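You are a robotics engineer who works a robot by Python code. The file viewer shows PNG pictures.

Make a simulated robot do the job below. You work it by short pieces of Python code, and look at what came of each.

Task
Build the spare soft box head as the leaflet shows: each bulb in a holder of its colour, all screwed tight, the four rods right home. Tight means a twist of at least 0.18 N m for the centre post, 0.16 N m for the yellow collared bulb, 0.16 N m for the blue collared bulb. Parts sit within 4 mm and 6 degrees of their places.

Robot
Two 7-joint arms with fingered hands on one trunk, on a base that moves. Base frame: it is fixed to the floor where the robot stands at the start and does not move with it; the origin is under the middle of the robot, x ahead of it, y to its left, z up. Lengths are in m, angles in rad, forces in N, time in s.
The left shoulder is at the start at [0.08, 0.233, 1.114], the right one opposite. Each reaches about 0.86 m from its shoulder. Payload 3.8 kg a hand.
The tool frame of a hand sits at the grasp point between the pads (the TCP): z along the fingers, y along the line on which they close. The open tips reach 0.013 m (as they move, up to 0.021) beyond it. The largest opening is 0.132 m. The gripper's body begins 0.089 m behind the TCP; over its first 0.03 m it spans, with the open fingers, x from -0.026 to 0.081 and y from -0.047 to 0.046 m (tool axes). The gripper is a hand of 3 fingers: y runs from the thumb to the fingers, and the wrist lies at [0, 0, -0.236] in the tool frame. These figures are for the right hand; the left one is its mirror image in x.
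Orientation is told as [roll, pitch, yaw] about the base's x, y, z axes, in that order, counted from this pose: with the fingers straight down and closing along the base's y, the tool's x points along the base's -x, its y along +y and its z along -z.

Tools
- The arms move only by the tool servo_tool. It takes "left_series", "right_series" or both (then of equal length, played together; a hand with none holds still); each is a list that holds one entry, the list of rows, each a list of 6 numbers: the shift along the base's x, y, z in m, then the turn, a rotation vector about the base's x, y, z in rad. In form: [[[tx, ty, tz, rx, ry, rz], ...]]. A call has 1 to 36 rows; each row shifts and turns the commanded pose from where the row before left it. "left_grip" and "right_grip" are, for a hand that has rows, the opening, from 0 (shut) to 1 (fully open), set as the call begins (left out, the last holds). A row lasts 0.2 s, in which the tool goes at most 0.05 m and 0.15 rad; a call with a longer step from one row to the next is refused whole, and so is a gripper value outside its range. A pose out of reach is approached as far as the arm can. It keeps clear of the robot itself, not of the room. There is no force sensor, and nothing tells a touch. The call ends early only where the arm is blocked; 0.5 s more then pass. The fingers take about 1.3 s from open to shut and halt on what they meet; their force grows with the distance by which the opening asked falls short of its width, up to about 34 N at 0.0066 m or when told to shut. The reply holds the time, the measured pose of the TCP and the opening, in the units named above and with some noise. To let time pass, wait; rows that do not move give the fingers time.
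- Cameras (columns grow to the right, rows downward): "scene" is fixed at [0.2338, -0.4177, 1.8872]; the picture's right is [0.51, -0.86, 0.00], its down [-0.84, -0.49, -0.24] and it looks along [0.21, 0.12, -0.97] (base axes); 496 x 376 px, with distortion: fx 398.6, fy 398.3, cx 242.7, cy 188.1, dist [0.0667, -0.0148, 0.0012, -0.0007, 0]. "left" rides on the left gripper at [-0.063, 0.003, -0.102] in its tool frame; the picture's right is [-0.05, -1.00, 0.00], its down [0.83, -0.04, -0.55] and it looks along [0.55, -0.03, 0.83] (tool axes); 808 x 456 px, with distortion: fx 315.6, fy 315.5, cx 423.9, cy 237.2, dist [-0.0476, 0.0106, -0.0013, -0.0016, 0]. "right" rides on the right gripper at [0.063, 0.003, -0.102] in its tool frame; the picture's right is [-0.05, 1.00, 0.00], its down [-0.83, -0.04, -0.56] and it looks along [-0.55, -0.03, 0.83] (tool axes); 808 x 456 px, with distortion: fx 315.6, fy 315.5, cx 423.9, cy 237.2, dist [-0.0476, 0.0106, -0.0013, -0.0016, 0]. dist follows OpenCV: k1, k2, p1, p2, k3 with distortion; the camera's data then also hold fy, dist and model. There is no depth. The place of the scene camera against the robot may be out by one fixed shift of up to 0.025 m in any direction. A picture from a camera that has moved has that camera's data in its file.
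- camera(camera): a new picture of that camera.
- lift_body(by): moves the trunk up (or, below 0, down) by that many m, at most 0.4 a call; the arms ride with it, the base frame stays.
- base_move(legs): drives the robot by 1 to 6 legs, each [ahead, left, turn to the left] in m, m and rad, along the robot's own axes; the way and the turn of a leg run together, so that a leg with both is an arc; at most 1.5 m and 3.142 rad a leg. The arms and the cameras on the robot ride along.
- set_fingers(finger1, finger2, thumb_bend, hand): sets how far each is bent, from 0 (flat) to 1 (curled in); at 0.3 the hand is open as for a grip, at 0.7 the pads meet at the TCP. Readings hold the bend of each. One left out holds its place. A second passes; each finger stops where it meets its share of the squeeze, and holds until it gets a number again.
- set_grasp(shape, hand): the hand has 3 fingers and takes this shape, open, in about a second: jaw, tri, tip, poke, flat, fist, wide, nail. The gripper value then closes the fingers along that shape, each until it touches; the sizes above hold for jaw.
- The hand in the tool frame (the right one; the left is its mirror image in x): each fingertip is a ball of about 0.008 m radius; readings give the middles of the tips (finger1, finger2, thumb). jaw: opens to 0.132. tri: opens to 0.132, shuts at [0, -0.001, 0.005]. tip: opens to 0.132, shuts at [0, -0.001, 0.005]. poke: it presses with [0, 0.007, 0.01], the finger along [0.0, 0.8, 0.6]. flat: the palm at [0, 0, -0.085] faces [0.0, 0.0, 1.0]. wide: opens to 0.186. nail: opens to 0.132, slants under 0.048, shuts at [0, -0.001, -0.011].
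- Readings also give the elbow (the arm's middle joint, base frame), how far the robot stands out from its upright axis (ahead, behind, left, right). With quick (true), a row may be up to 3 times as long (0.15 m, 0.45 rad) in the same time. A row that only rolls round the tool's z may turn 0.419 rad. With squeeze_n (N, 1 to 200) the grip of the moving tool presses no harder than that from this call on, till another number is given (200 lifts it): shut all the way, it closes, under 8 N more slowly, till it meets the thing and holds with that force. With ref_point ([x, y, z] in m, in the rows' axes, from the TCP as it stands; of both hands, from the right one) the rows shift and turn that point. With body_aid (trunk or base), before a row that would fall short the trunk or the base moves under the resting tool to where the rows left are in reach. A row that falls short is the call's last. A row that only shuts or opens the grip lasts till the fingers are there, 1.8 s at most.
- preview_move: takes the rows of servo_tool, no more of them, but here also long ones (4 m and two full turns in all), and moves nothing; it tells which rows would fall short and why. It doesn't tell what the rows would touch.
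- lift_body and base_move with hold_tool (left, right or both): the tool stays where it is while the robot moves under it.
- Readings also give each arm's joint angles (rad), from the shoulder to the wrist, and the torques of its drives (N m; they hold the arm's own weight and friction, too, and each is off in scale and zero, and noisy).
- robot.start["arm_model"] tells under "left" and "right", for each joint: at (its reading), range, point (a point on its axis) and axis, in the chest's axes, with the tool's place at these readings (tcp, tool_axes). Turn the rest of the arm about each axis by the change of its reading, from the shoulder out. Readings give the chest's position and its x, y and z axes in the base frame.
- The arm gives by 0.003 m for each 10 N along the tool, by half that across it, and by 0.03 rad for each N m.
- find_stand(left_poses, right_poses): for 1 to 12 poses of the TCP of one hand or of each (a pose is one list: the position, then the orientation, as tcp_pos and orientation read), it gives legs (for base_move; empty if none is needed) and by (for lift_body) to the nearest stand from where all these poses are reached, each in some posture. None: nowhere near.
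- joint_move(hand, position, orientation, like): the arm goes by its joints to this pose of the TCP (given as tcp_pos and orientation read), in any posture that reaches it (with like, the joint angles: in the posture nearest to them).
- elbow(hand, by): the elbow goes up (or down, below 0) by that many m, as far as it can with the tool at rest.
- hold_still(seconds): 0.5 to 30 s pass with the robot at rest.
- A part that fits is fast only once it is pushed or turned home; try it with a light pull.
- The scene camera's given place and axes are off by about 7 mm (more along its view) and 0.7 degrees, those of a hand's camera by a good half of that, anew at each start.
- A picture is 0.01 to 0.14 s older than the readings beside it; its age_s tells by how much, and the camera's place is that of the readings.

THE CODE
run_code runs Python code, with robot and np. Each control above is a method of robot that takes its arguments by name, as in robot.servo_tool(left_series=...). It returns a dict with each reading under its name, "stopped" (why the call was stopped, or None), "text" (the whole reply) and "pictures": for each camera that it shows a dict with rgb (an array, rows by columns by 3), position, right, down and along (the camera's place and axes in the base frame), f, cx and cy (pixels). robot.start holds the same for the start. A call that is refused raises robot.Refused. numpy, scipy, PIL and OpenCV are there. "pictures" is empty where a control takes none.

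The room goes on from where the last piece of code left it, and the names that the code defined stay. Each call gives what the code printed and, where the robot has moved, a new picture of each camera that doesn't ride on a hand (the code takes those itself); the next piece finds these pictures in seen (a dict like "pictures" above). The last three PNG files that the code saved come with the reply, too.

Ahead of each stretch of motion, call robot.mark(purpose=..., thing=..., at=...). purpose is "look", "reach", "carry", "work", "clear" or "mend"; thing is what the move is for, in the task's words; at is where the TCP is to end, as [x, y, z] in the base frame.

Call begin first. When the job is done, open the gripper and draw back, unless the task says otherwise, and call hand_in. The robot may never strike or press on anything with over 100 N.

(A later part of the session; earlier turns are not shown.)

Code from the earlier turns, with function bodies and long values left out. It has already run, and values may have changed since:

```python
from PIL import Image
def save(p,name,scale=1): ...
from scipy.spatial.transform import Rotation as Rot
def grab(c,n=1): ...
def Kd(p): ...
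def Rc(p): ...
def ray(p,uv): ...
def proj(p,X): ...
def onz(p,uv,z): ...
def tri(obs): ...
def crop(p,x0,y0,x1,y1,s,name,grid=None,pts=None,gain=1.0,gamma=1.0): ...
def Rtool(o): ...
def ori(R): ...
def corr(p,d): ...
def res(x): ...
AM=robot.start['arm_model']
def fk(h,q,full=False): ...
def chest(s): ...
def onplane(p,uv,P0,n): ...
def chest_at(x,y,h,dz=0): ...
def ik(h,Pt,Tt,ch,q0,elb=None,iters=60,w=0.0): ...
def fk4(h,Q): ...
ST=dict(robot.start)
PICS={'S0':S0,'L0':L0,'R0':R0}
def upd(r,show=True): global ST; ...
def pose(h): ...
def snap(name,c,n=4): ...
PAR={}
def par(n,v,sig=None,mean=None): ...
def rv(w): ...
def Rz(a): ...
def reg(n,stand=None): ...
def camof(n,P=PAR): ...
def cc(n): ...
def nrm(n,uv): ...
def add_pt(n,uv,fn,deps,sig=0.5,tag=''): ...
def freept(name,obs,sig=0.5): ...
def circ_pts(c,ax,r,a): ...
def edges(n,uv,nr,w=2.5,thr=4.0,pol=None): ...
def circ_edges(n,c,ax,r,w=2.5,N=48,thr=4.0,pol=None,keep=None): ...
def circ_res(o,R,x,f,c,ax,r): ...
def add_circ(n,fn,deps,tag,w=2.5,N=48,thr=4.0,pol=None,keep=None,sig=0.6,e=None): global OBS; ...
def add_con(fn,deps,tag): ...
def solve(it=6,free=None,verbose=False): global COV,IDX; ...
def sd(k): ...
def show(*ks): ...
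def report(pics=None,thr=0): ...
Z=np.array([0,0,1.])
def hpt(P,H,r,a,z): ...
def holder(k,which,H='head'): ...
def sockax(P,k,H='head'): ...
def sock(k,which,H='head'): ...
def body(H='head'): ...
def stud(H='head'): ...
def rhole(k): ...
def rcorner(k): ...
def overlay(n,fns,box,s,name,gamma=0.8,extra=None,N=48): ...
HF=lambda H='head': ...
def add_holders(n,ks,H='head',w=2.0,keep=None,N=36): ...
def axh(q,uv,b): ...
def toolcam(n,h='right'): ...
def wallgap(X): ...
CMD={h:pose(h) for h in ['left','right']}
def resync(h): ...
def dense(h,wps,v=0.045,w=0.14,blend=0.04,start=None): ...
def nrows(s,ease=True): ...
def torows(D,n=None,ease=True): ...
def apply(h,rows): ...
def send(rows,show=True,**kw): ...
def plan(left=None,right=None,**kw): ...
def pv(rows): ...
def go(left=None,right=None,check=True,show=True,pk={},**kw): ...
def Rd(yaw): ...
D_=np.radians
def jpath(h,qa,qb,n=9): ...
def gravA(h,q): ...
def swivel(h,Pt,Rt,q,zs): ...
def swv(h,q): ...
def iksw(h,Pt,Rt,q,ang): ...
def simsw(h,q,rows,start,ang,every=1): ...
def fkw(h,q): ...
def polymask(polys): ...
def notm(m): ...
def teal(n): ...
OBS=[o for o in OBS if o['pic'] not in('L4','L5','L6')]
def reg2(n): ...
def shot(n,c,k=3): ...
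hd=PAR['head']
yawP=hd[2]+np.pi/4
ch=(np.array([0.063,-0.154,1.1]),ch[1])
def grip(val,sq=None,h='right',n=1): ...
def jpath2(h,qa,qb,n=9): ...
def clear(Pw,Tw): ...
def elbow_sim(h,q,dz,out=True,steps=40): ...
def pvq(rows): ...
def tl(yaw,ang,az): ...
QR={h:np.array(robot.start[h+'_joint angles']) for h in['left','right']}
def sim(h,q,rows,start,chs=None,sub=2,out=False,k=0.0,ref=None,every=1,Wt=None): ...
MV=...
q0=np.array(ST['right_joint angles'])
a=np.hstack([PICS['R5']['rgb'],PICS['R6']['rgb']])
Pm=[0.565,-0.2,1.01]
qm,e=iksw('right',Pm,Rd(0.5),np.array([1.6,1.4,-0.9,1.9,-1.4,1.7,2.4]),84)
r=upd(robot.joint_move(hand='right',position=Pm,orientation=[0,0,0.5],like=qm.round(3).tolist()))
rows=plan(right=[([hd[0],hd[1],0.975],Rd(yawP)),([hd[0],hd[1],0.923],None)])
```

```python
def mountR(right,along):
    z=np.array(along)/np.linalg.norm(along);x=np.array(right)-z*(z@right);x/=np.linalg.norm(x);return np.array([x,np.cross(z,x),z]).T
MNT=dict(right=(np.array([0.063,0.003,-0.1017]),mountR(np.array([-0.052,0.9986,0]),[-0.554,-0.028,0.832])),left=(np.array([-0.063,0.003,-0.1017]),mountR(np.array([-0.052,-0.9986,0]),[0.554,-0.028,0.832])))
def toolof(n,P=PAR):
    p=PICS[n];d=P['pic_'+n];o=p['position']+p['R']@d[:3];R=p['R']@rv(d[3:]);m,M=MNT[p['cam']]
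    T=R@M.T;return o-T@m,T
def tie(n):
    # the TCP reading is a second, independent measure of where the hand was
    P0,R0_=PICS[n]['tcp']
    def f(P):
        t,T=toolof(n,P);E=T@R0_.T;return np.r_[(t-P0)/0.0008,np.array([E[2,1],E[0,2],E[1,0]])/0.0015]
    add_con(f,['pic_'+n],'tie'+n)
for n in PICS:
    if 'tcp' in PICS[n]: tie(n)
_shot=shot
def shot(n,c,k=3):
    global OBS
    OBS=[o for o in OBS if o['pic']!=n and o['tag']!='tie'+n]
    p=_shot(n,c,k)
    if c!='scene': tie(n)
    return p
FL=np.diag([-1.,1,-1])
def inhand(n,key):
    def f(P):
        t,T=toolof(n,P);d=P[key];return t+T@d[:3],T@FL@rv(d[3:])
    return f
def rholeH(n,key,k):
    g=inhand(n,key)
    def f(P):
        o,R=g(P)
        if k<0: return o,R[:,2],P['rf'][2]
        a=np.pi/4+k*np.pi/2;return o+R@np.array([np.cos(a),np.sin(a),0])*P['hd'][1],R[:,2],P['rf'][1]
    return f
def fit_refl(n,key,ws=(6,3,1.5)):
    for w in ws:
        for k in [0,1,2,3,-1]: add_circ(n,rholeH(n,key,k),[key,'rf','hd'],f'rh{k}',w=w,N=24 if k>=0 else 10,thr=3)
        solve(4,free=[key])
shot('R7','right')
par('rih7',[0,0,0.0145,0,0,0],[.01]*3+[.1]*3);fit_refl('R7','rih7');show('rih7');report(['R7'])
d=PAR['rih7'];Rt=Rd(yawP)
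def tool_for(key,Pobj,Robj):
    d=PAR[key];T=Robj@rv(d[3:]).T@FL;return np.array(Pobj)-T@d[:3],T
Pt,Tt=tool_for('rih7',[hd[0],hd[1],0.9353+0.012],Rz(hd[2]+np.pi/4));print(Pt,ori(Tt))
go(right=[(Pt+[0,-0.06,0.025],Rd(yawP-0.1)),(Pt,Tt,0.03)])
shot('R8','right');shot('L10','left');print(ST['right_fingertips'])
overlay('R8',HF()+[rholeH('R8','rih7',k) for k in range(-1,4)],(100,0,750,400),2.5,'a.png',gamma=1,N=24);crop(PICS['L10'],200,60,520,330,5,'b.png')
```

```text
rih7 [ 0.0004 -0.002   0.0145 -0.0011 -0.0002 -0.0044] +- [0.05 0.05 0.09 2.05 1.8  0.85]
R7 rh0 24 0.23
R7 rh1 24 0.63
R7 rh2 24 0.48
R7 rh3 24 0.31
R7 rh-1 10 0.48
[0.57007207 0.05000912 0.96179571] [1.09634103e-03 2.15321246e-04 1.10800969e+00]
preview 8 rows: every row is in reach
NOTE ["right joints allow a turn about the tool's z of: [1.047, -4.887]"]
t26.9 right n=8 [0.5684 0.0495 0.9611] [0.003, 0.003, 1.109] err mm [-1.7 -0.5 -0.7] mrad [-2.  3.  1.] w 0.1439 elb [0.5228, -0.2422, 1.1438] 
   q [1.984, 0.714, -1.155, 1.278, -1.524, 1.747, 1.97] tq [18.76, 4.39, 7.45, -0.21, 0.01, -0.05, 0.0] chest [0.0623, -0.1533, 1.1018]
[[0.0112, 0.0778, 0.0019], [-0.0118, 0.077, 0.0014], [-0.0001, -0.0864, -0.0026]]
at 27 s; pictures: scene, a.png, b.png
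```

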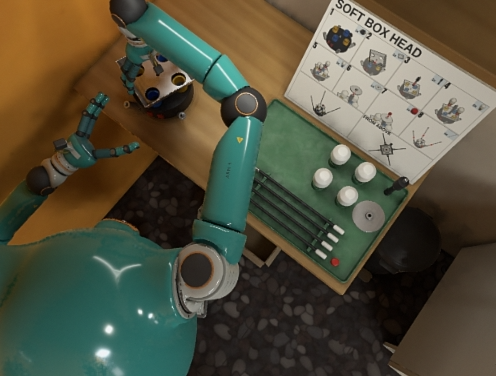

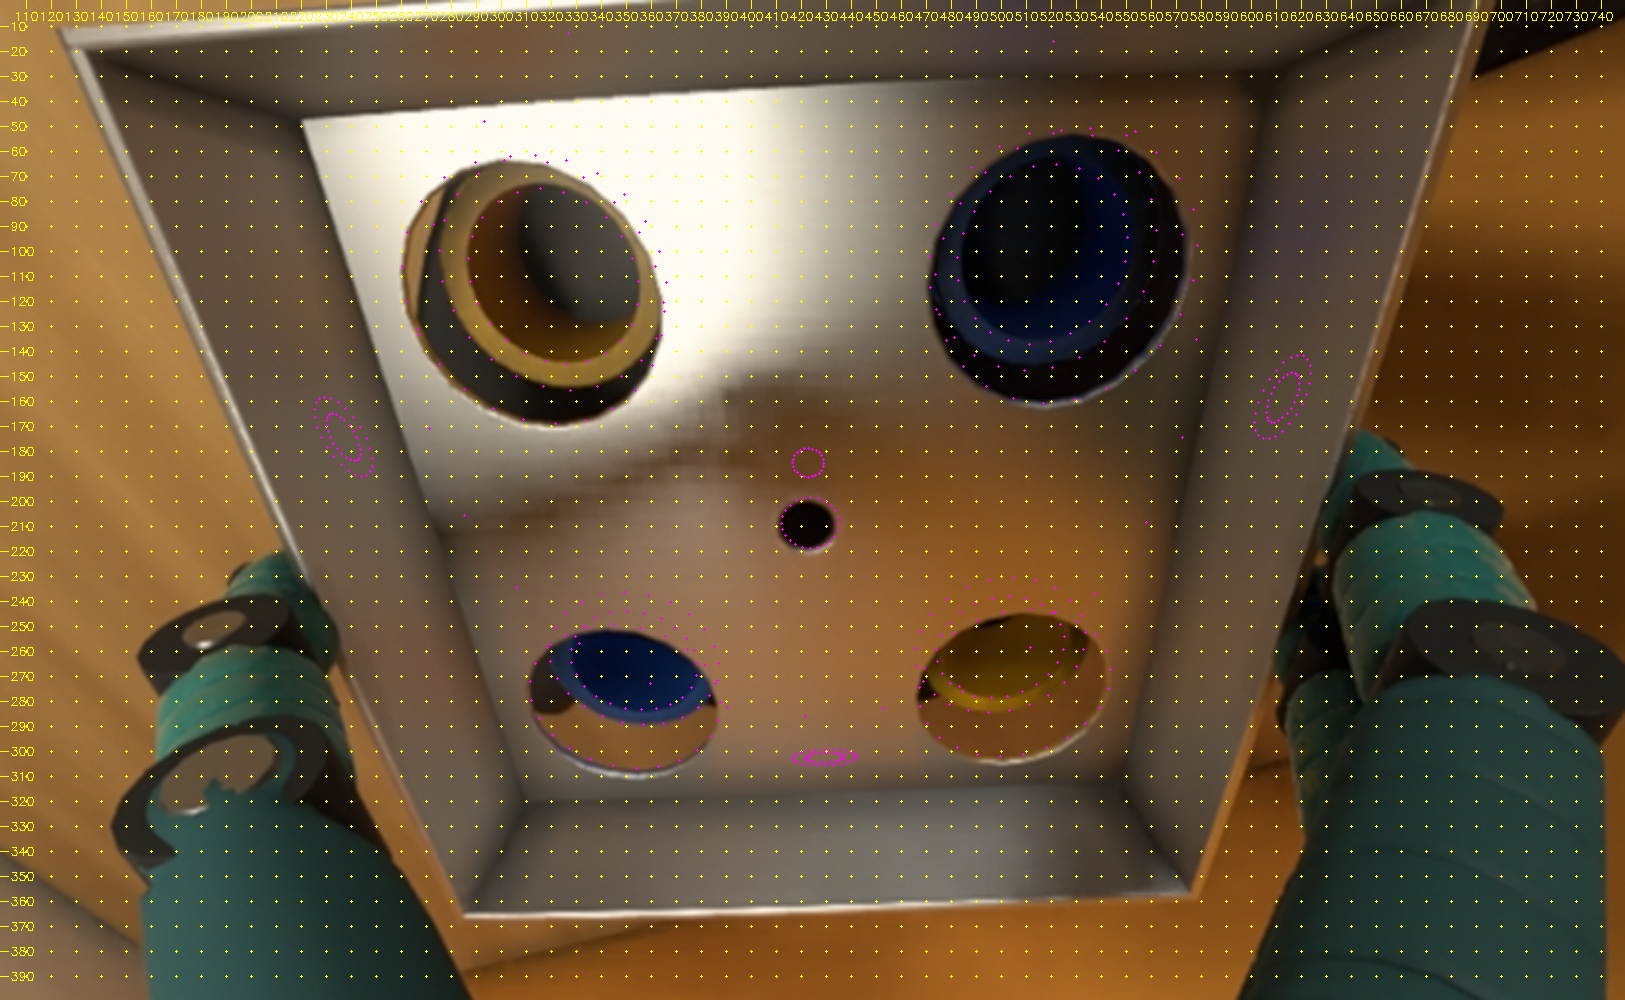

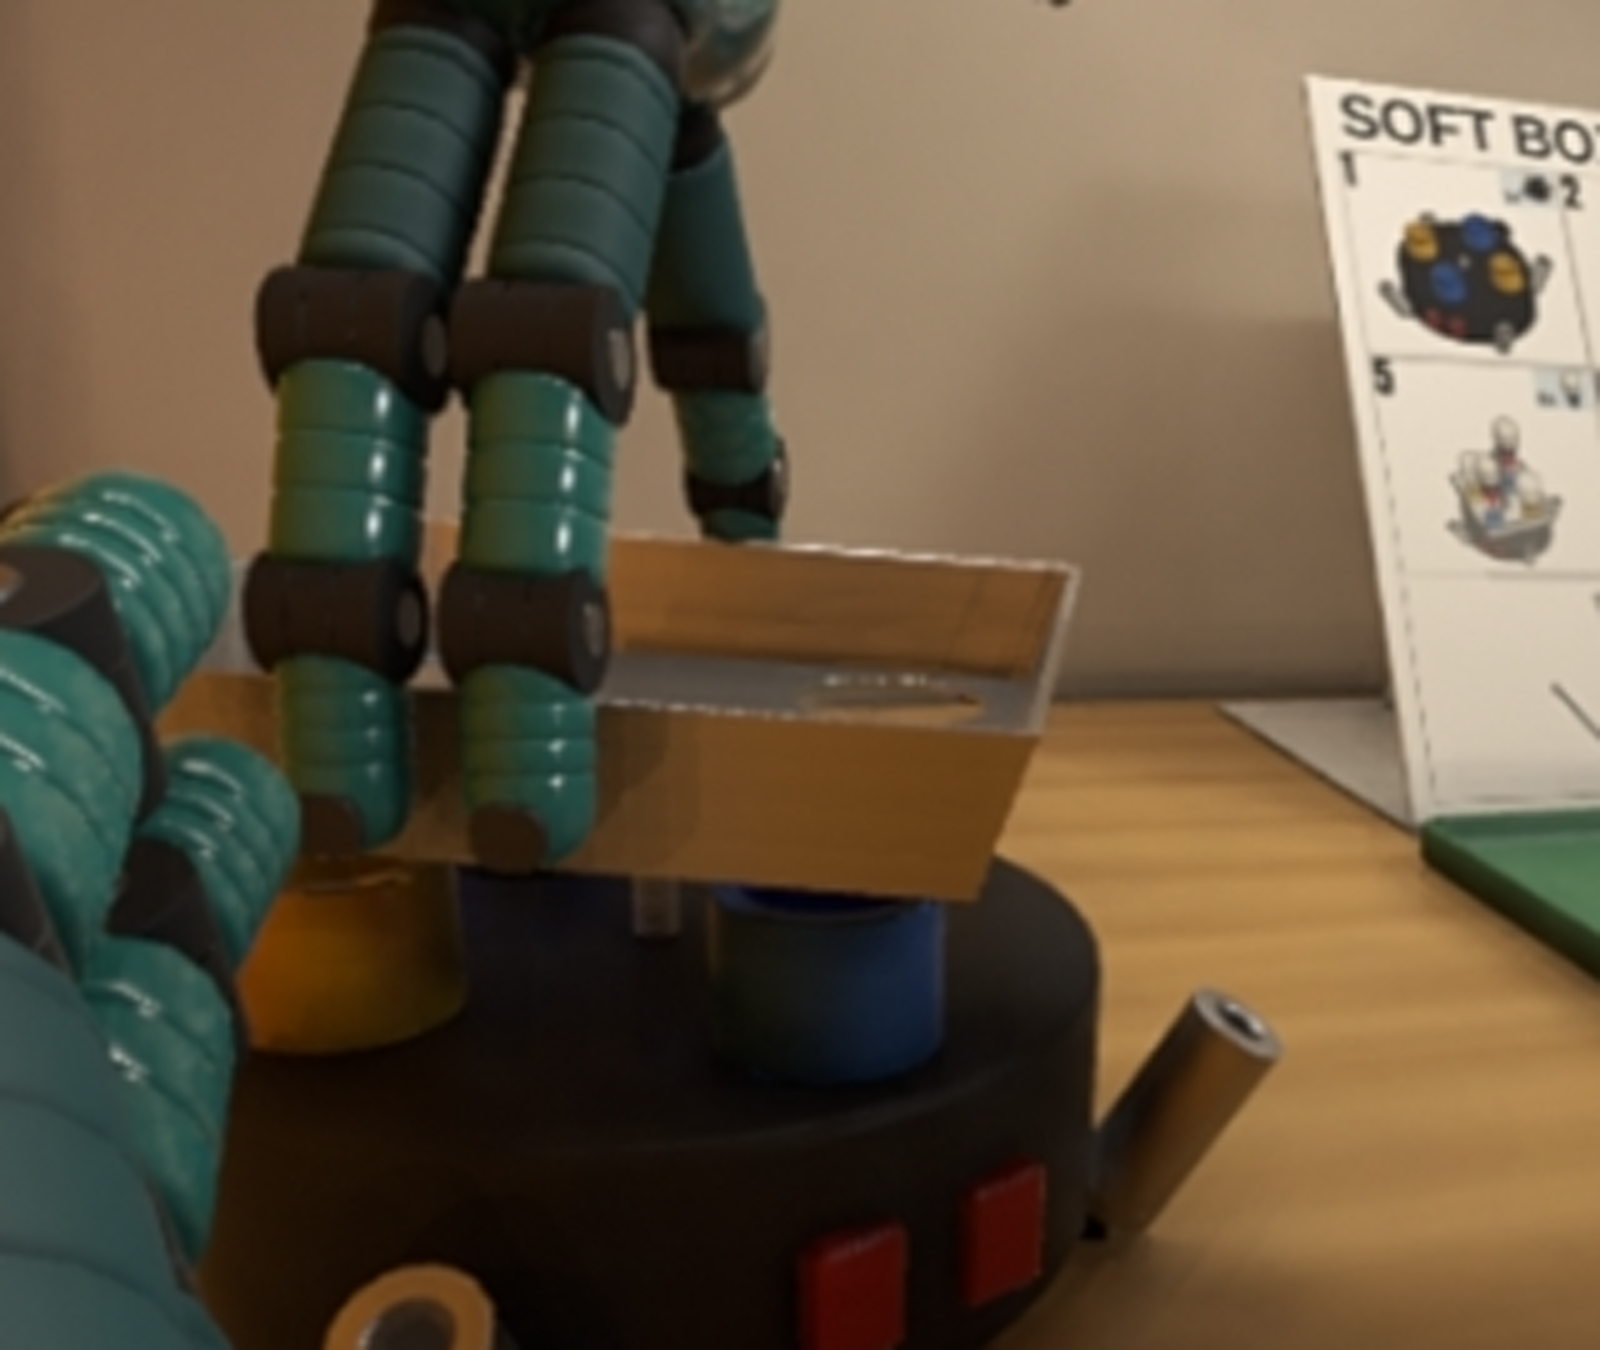

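```python
def inside_holes(n,key,margin=0.0012):
    q=cc(n);hs=[rholeH(n,key,k)(PAR) for k in range(4)]
    def kp(uv,X):
        v=ray(q,uv);o=q['position'];ok=np.zeros(len(uv),bool)
        for c,ax,r in hs:
            Y=o+v*(((c-o)@ax)/(v@ax))[:,None];ok|=np.linalg.norm(Y-c,axis=1)<r-margin
        return ok
    return kp
par('rih8',PAR['rih7']+[0,-0.001,0,0,0,0],[.01]*3+[.1]*3);fit_refl('R8','rih8',(3.5,2,1.5))
for w in [2.5,2,1.5]:
    kp=inside_holes('R8','rih8',0.0016)
    for k in range(4):
        pol=np.array([1,0.9,0.3] if k%2 else [0.6,0.8,1])
        add_circ('R8',holder(k,1),['head','hd'],f'hi{k}',w=w,pol=pol,keep=kp,N=48,thr=1.2)
        add_circ('R8',holder(k,0),['head','hd'],f'ho{k}',w=w,pol=-pol,keep=kp,N=48,thr=1.2)
    solve(4)
show('rih8','head','hd','cal_right','pic_R8');report(['R8'])
o,R=inhand('R8','rih8')(PAR);hd=PAR['head']
print('refl',o.round(4),Rot.from_matrix(Rz(hd[2]+np.pi/4).T@R).as_rotvec().round(4),'head',hd.round(4));t,T=toolof('R8');print('tool-cmd',(t-CMD['right'][0]).round(4))
overlay('R8',[holder(k,w) for k in range(4) for w in (0,1)]+[rholeH('R8','rih8',k) for k in range(-1,4)],(240,30,600,330),4,'a.png',gamma=0.6,N=36)
```

```text
rih8 [ 0.0001 -0.0038  0.0157 -0.0124 -0.0258 -0.0055] +- [0.52 0.59 0.59 2.58 2.33 1.39]
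head [0.5709 0.0468 0.3183] +- [0.37 0.66 0.91]
hd [0.9352 0.0548 0.0179 0.0134 0.9069 0.0815 0.923  0.0031] +- [0.48 0.08 0.03 0.02 0.52 0.14 0.64 0.08]
cal_right [-0.0029 -0.0004 -0.0032  0.0023  0.0007 -0.0018] +- [0.61 0.64 0.52 1.05 1.13 1.02]
pic_R8 [ 0.0002 -0.0005  0.0001  0.0029  0.0006  0.0018] +- [0.45 0.46 0.4  0.96 0.99 0.79]
R8 rh0 22 0.46
R8 rh1 24 0.59
R8 rh2 24 0.3
R8 rh3 23 0.47
R8 rh-1 10 0.46
R8 hi0 25 0.1
R8 ho0 16 1.36
R8 hi1 20 0.18
R8 ho1 12 0.57
R8 hi2 38 0.24
R8 ho2 25 0.39
R8 hi3 41 0.23
R8 ho3 24 0.36
refl [0.5725 0.0481 0.9457] [-0.0084 -0.0227 -0.0024] head [0.5709 0.0468 0.3183]
tool-cmd [-0.0008 -0.0001 -0.0003]
at 27 s; pictures: a.png
```

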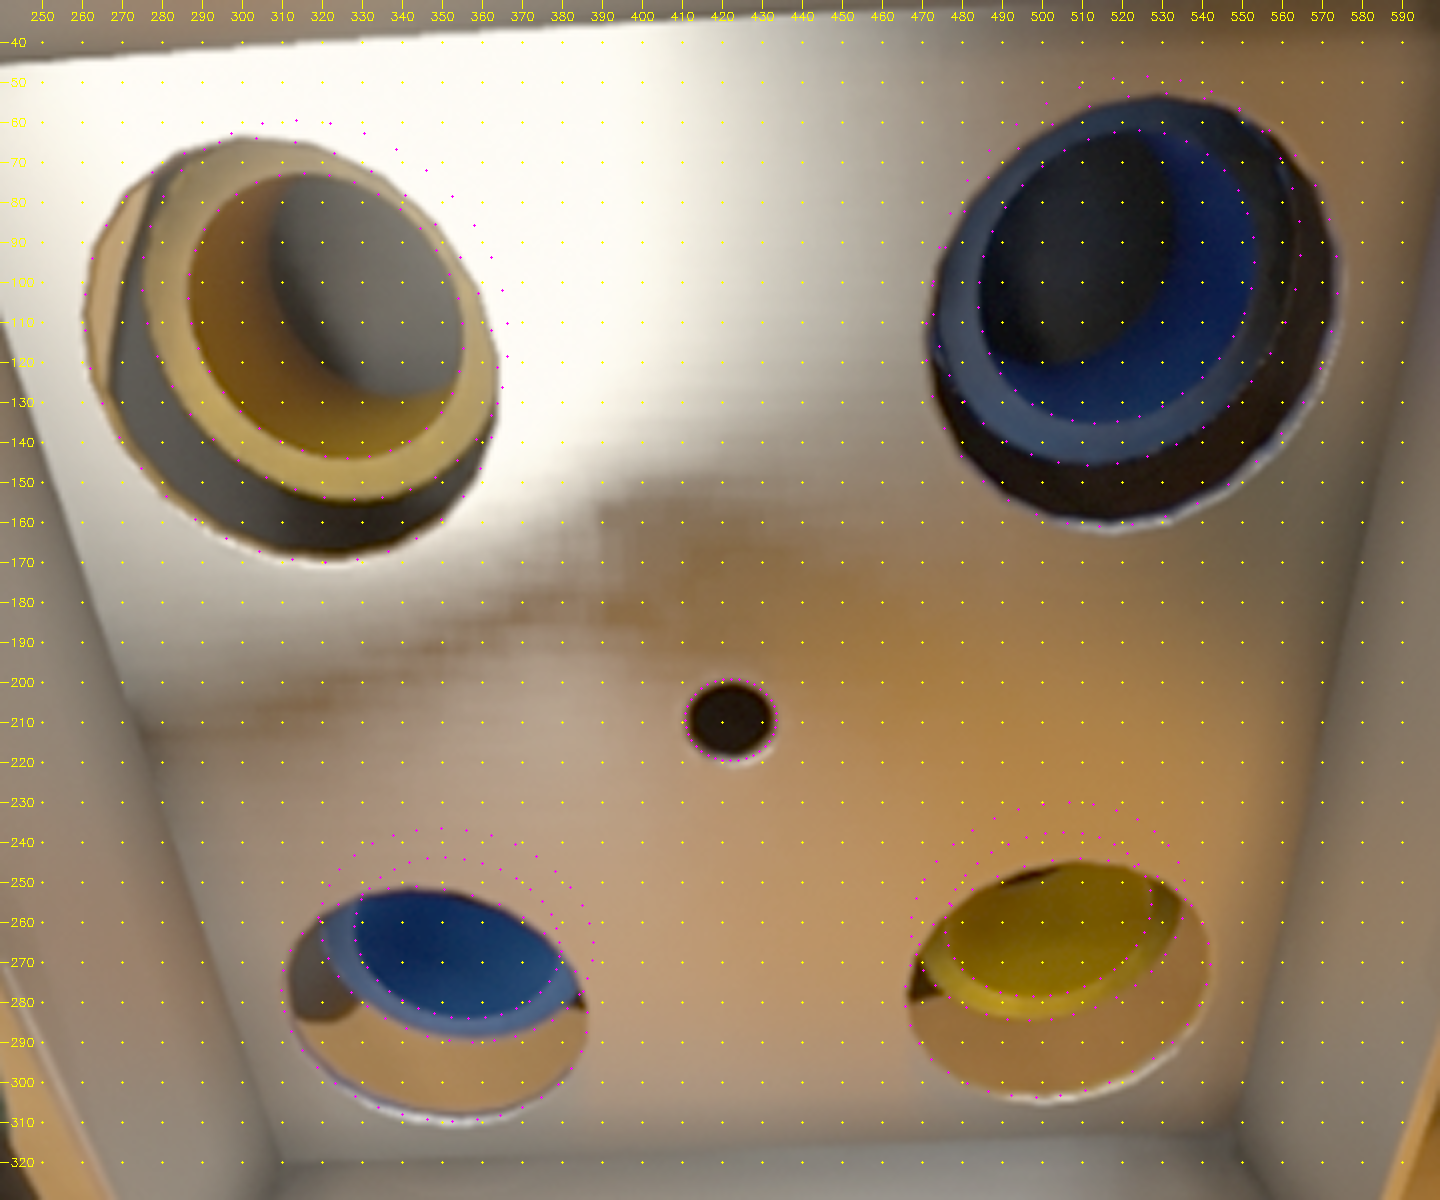

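```python
def rel_move(o,R,o2,R2,h='right'):
    # command that takes the held thing from (o,R) to (o2,R2)
    P_,T=CMD[h];Q=R2@R.T;return np.array(o2)+Q@(P_-o),Q@T
Rg=Rz(hd[2]+np.pi/4);e=Rot.from_matrix(Rg.T@R).as_rotvec();R2=Rg@rv(np.r_[e[:2]*0.3,0])
P1,T1=rel_move(o,R,[hd[0],hd[1],0.941],R2)
go(right=[(P1,T1,0.004),(P1-[0,0,0.011],None,0.004)],pk=dict(blend=0))
shot('R9','right');shot('L11','left');print(ST['right_fingertips'])
crop(PICS['R9'],200,0,660,350,3,'a.png',gamma=0.7);crop(PICS['L11'],200,100,520,330,4,'b.png')
```

```text
preview 6 rows: every row is in reach
NOTE ["right joints allow a turn about the tool's z of: [1.047, -4.887]"]
t28.3 right n=6 [0.5687 0.0494 0.9463] [0.001, 0.013, 1.108] err mm [0.1 0.5 0.2] mrad [ 0. -7. -2.] w 0.1439 elb [0.5251, -0.2397, 1.1375] 
   q [1.963, 0.707, -1.168, 1.285, -1.534, 1.735, 1.974] tq [19.42, 3.93, 7.56, 0.03, 0.06, -0.04, 0.01] chest [0.0623, -0.1534, 1.1018]
[[0.0112, 0.0778, 0.0019], [-0.0118, 0.077, 0.0014], [-0.0001, -0.0864, -0.0026]]
at 28 s; pictures: scene, a.png, b.png
```

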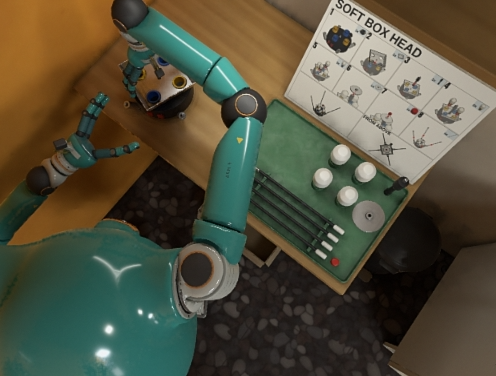

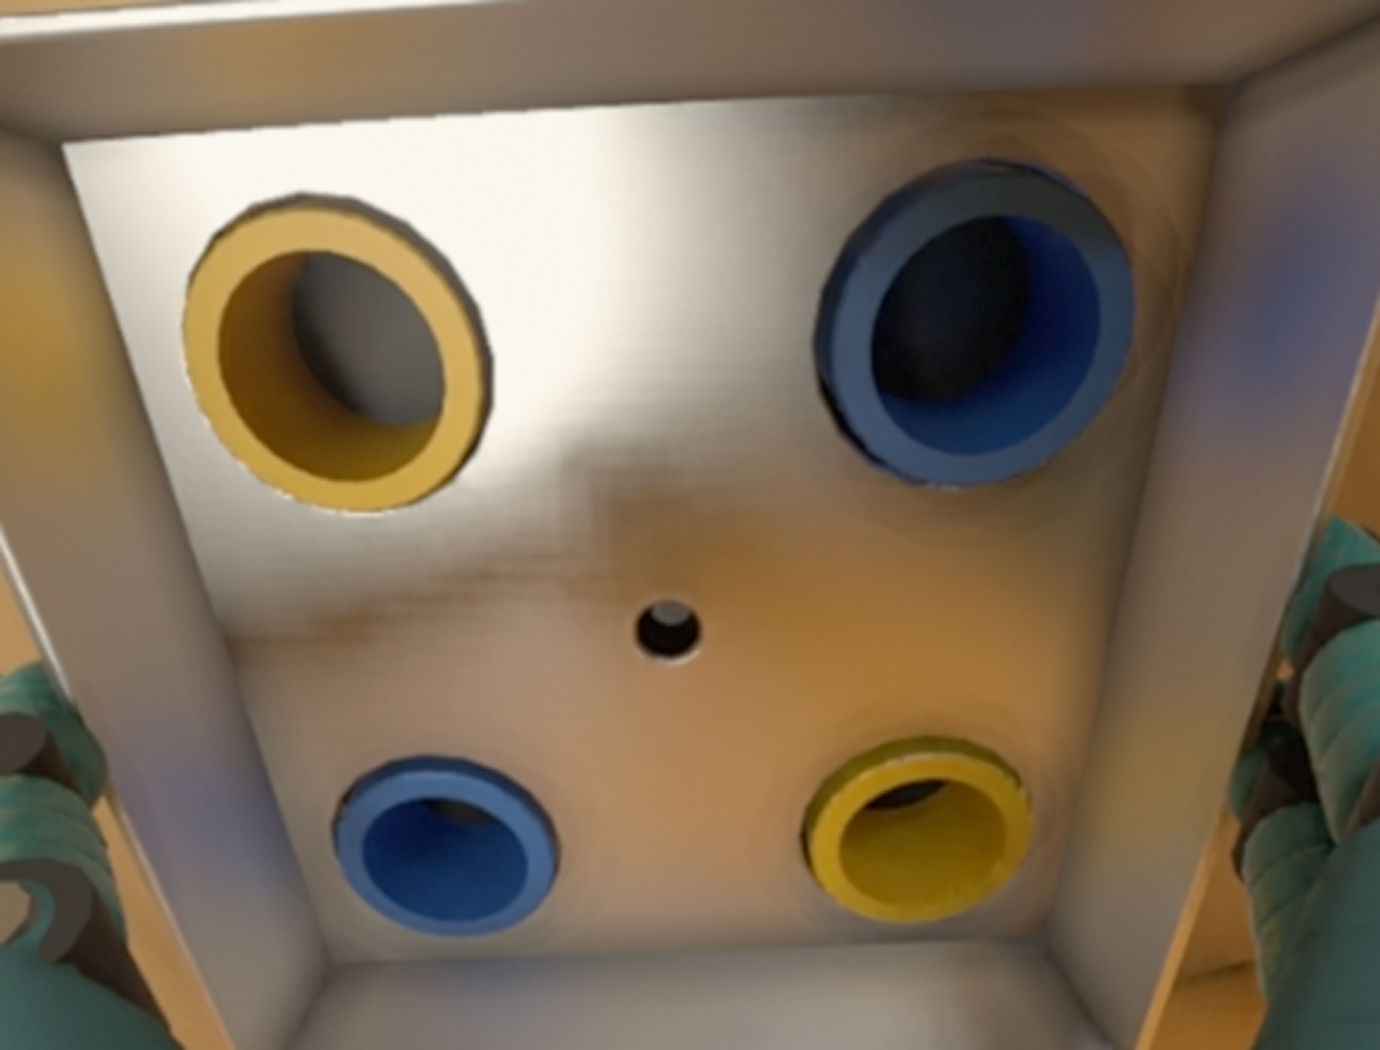

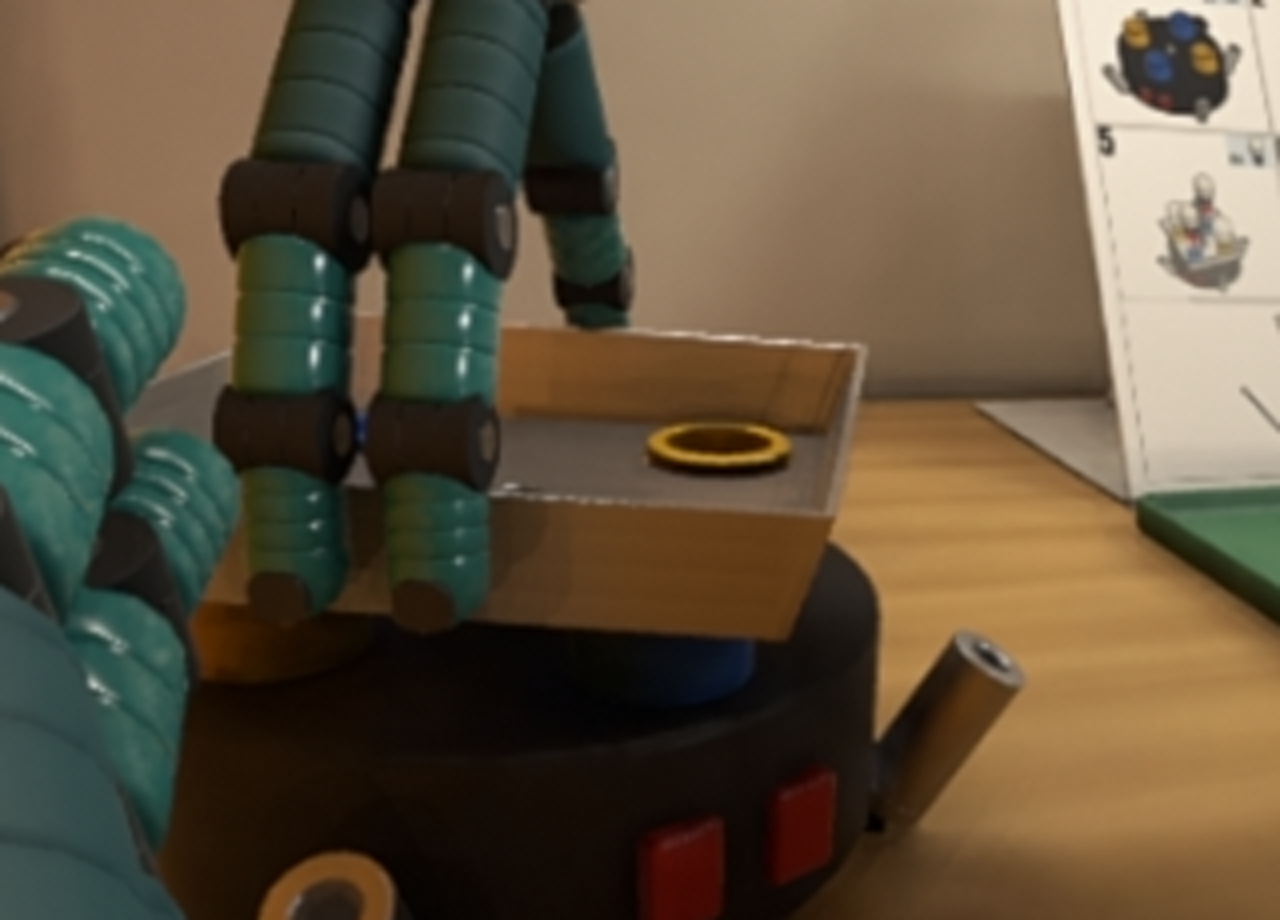

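```python
go(right=[(CMD['right'][0]-[0,0,0.0205],None,0.007)])
shot('R10','right');shot('L12','left');print(ST['right_fingertips'])
par('rih10',PAR['rih8'],[.01]*3+[.1]*3)
robot.mark(purpose='clear',thing='reflector',at=(CMD['right'][0]+[0,0,0.1]).tolist())
grip(0.93)
shot('R11','right');shot('L13','left')
a=np.hstack([crop(PICS[n],200,0,660,350,2,None,gamma=0.7) for n in('R10','R11')]);Image.fromarray(a).save('a.png')
a=np.hstack([crop(PICS[n],230,170,480,330,3.5,None,gamma=0.7) for n in('L12','L13')]);Image.fromarray(a).save('b.png')
```

```text
preview 4 rows: every row is in reach
NOTE ["right joints allow a turn about the tool's z of: [1.047, -4.887]"]
t29.4 right n=4 [0.569  0.0488 0.9254] [0.001, 0.013, 1.108] err mm [ 0.4 -0.1 -0.2] mrad [ 0. -7. -2.] w 0.1439 elb [0.5236, -0.24, 1.1267] 
   q [1.93, 0.707, -1.178, 1.304, -1.552, 1.703, 1.979] tq [18.71, 4.62, 7.6, -0.23, 0.07, 0.07, 0.02] chest [0.0623, -0.1533, 1.1018]
[[0.0112, 0.0778, 0.0019], [-0.0116, 0.0776, 0.0016], [-0.0001, -0.0864, -0.0026]]
NOTE ["right joints allow a turn about the tool's z of: [1.047, -4.887]"]
t30.7 right n=1 [0.569  0.0488 0.9254] [0.001, 0.013, 1.108] err mm [ 0.4 -0.1 -0.2] mrad [ 0. -7. -2.] w 0.1735 elb [0.5236, -0.24, 1.1267] 
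   q [1.93, 0.707, -1.178, 1.304, -1.552, 1.703, 1.981] tq [18.62, 4.3, 7.3, -0.13, 0.08, 0.03, 0.0] chest [0.0622, -0.1534, 1.1018]
   tips [[0.0123, 0.095, -0.0078], [-0.0123, 0.0952, -0.0087], [0.0001, -0.0961, -0.0105]] [0.1, 0.1, 0.0]
at 31 s; pictures: scene, a.png, b.png
```

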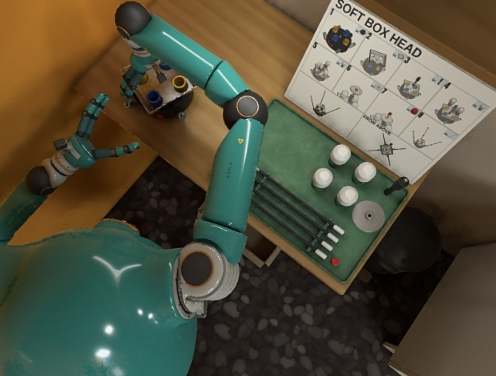

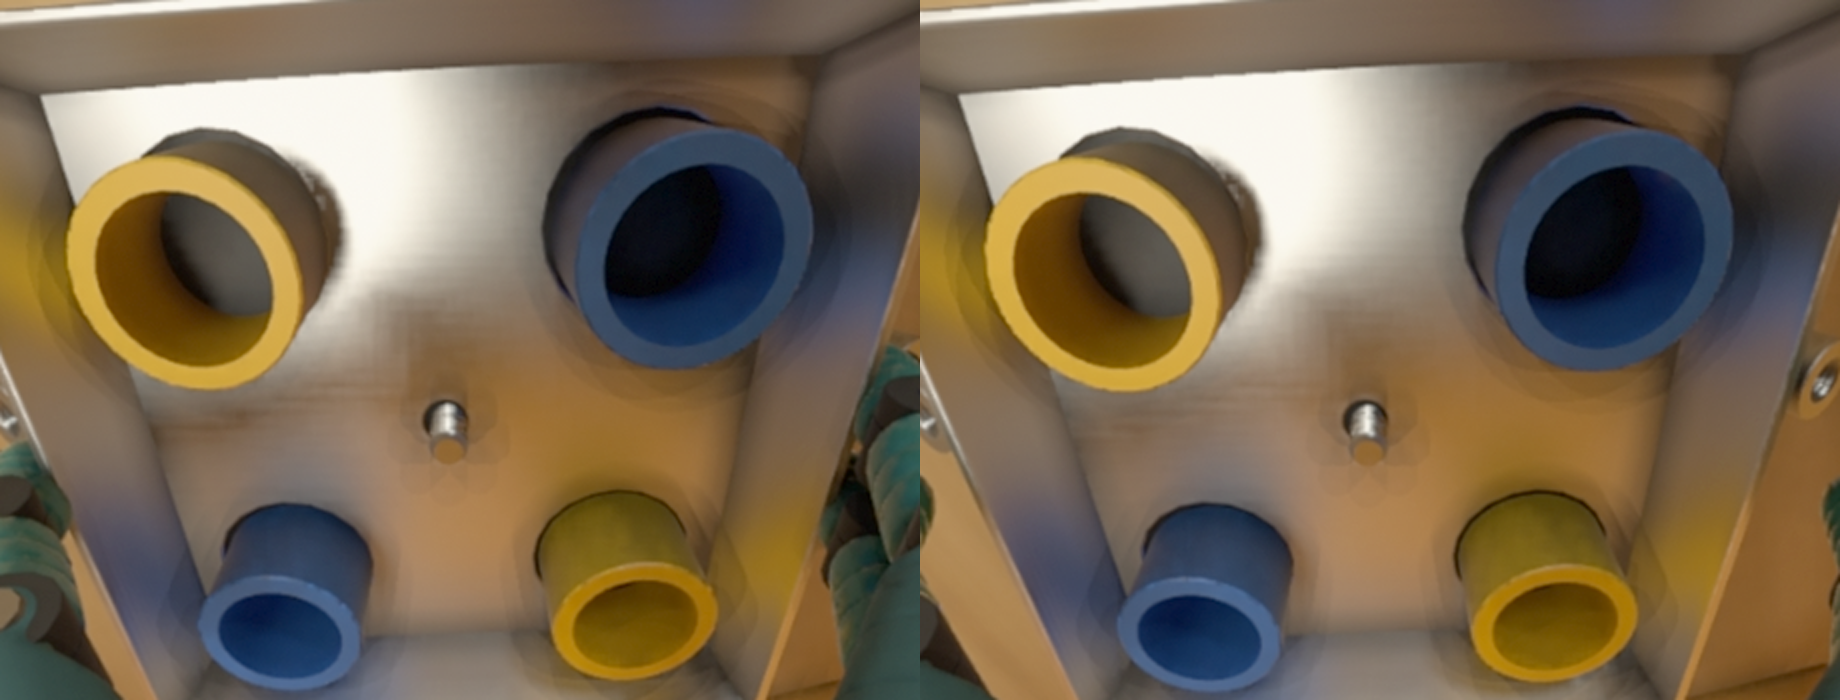

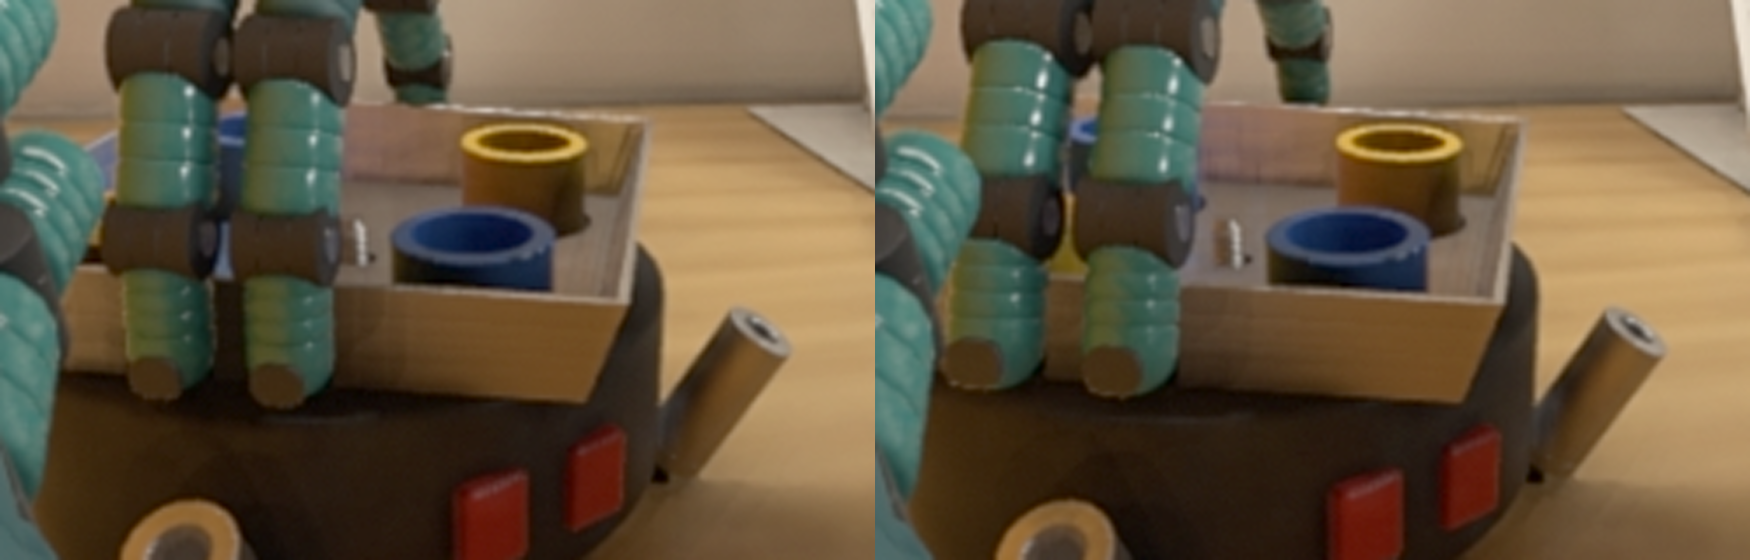

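```python
for w in [2.5,1.5]:
    for k in range(4):
        pol=np.array([1,0.9,0.3] if k%2 else [0.6,0.8,1])
        add_circ('R11',holder(k,1),['head','hd'],f'hi{k}',w=w,pol=pol,N=36,thr=1.5)
    add_circ('R11',stud(),['head','hd'],'studr',w=w,N=16,thr=1.5)
    solve(4)
show('head','hd','cal_right','pic_R11','posttop');report(['R11'])
par('rih11',PAR['rih8'],[.01]*3+[.1]*3)
q=cc('R11');print([onz(q,np.array(uv),z).round(4) for uv in [(423.0,210.0)] for z in (0.909,0.9105,0.912)])
pb=PAR['posttop'].copy();hd=PAR['head']
def yawof(R): return ori(R)[2]
def toyaw(target,cur,R=None,h='right'):
    # rotation vector from the commanded pose to fingers-down at yaw 'target', going by (target-cur)
    R=CMD[h][1] if R is None else R;return np.array([0,0,target-cur])
P0=CMD['right'][0]
wp_go=[([P0[0],P0[1],1.0],Rd(D_(66)),0.035),([0.60,-0.3,1.035],Rd(D_(130))),([pb[0],pb[1],1.02],Rd(D_(200)))]
wp_back=[([pb[0],pb[1],0.955],None),([pb[0]-0.01,pb[1],1.07],None),([0.585,-0.3,1.07],Rd(D_(265))),([hd[0],hd[1],1.06],Rd(D_(330))),([hd[0],hd[1],1.02],None)]
pv(plan(right=wp_go));pv(plan(right=wp_go+wp_back))
overlay('R11',[holder(k,1) for k in range(4)]+[stud()],(220,50,640,350),3.5,'a.png',gamma=0.7,N=24)
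```

```text
head [0.5709 0.0473 0.3183] +- [0.37 0.59 0.9 ]
hd [0.9353 0.0548 0.0179 0.0135 0.9069 0.0816 0.9232 0.003 ] +- [0.46 0.08 0.03 0.02 0.5  0.13 0.5  0.06]
cal_right [-0.0026 -0.0004 -0.0037  0.002   0.0002 -0.0019] +- [0.52 0.6  0.47 0.86 0.97 0.95]
pic_R11 [-0.0005 -0.0001 -0.0006 -0.0001 -0.0013  0.0001] +- [0.37 0.36 0.33 0.89 0.93 0.71]
posttop [ 0.624  -0.6146  0.9827] +- [1.04 1.12 1.13]
R11 hi0 36 0.08
R11 hi1 36 0.12
R11 hi2 36 0.2
R11 hi3 36 0.12
R11 studr 13 0.21
[array([0.5713, 0.0473, 0.909 ]), array([0.5709, 0.0466, 0.9105]), array([0.5705, 0.0459, 0.912 ])]
preview 20 rows: every row is in reach
preview 40 rows: every row is in reach
at 31 s; pictures: scene, a.png
```

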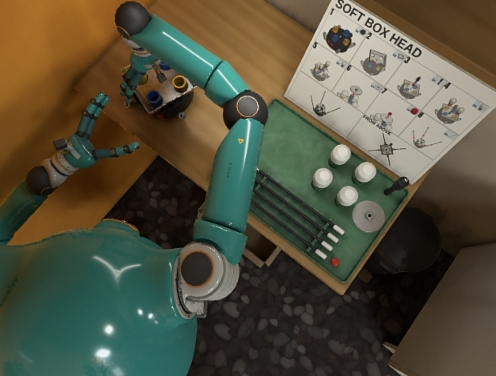

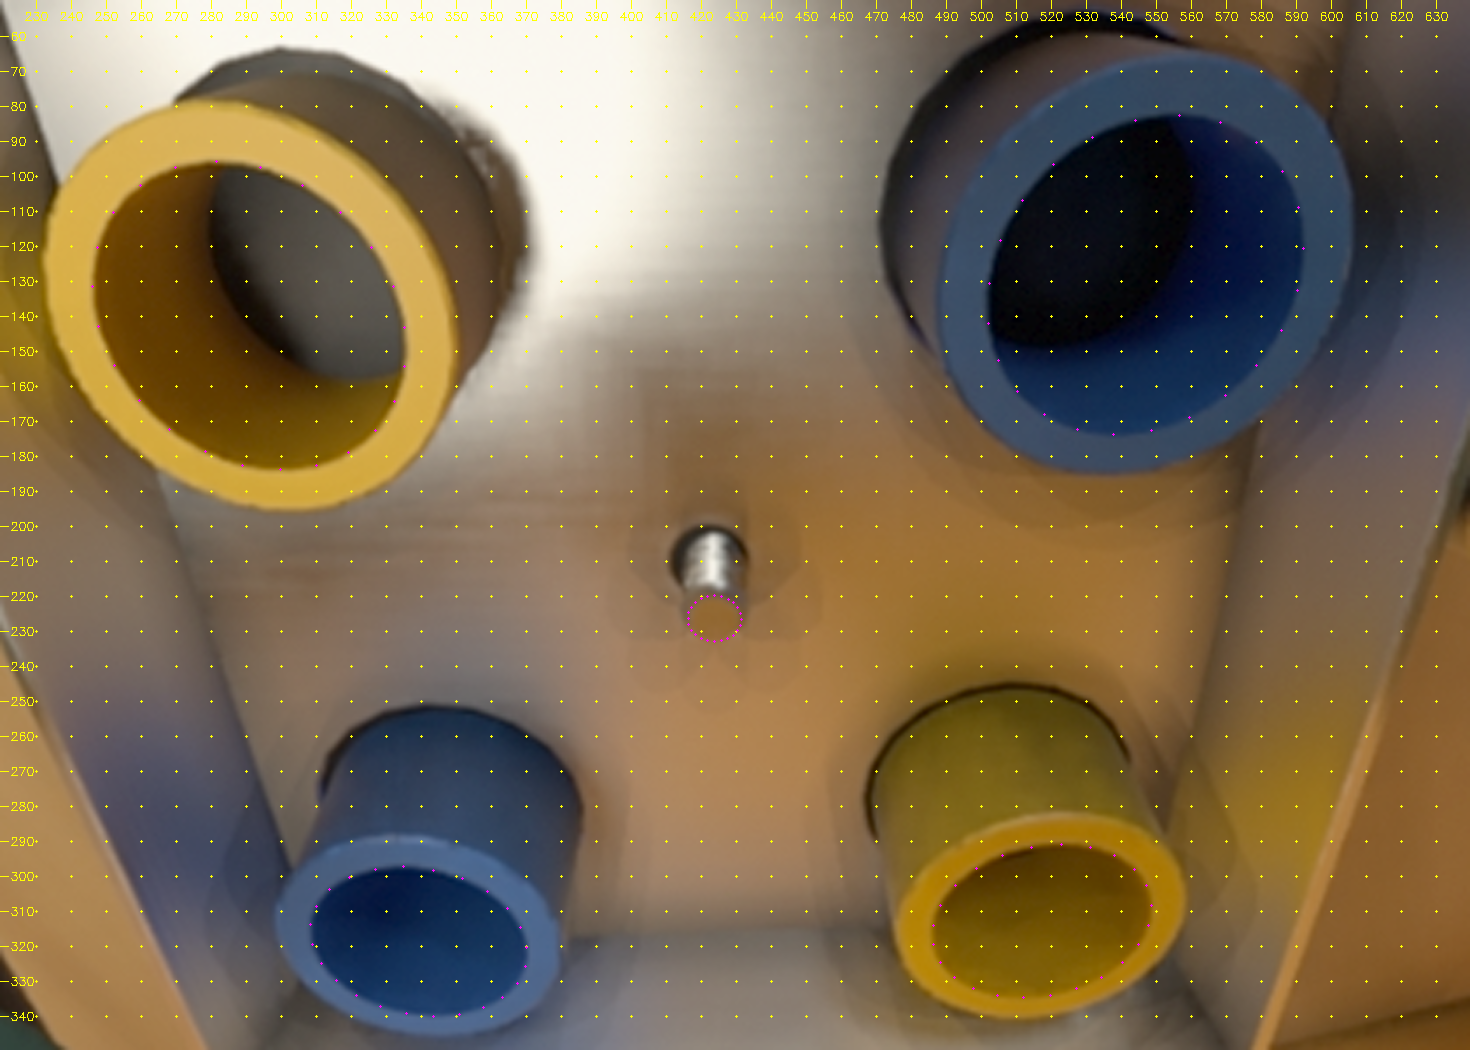

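```python
robot.mark(purpose='reach',thing='centre post',at=[pb[0],pb[1],0.955])
go(right=wp_go,check=False)
upd(robot.set_grasp(shape='jaw',hand='right'),False)
shot('R12','right');shot('L14','left');shot('S3','scene',6)
ex=[PAR[k] for k in ['posttop','postbase','disc','cap','bulbNL','bulbNR','bulbFL','bulbFR']]
overlay('R12',[lambda P:(P['posttop']-[0,0,0.014],Z,0.012),lambda P:(P['postbase'],Z,0.008)],(0,0,808,456),2,'a.png',extra=ex,N=24)
overlay('L14',HF(),(230,170,480,370),5,'b.png',N=16)
```

```text
NOTE ["right joints allow a turn about the tool's z of: [4.887, -1.222]"]
t35.2 right n=20 [ 0.625  -0.6152  1.019 ] [0.001, 0.005, -2.794] err mm [ 1.  -0.6 -1. ] mrad [ 1. -5. -1.] w 0.1731 elb [0.3245, -0.6204, 1.2261] 
   q [1.581, 2.217, -1.272, 1.381, -1.175, 1.63, -1.82] tq [1.78, 6.75, 6.74, -1.69, -0.06, -0.11, 0.05] chest [0.0638, -0.1535, 1.0994]
at 36 s; pictures: scene, a.png, b.png
```

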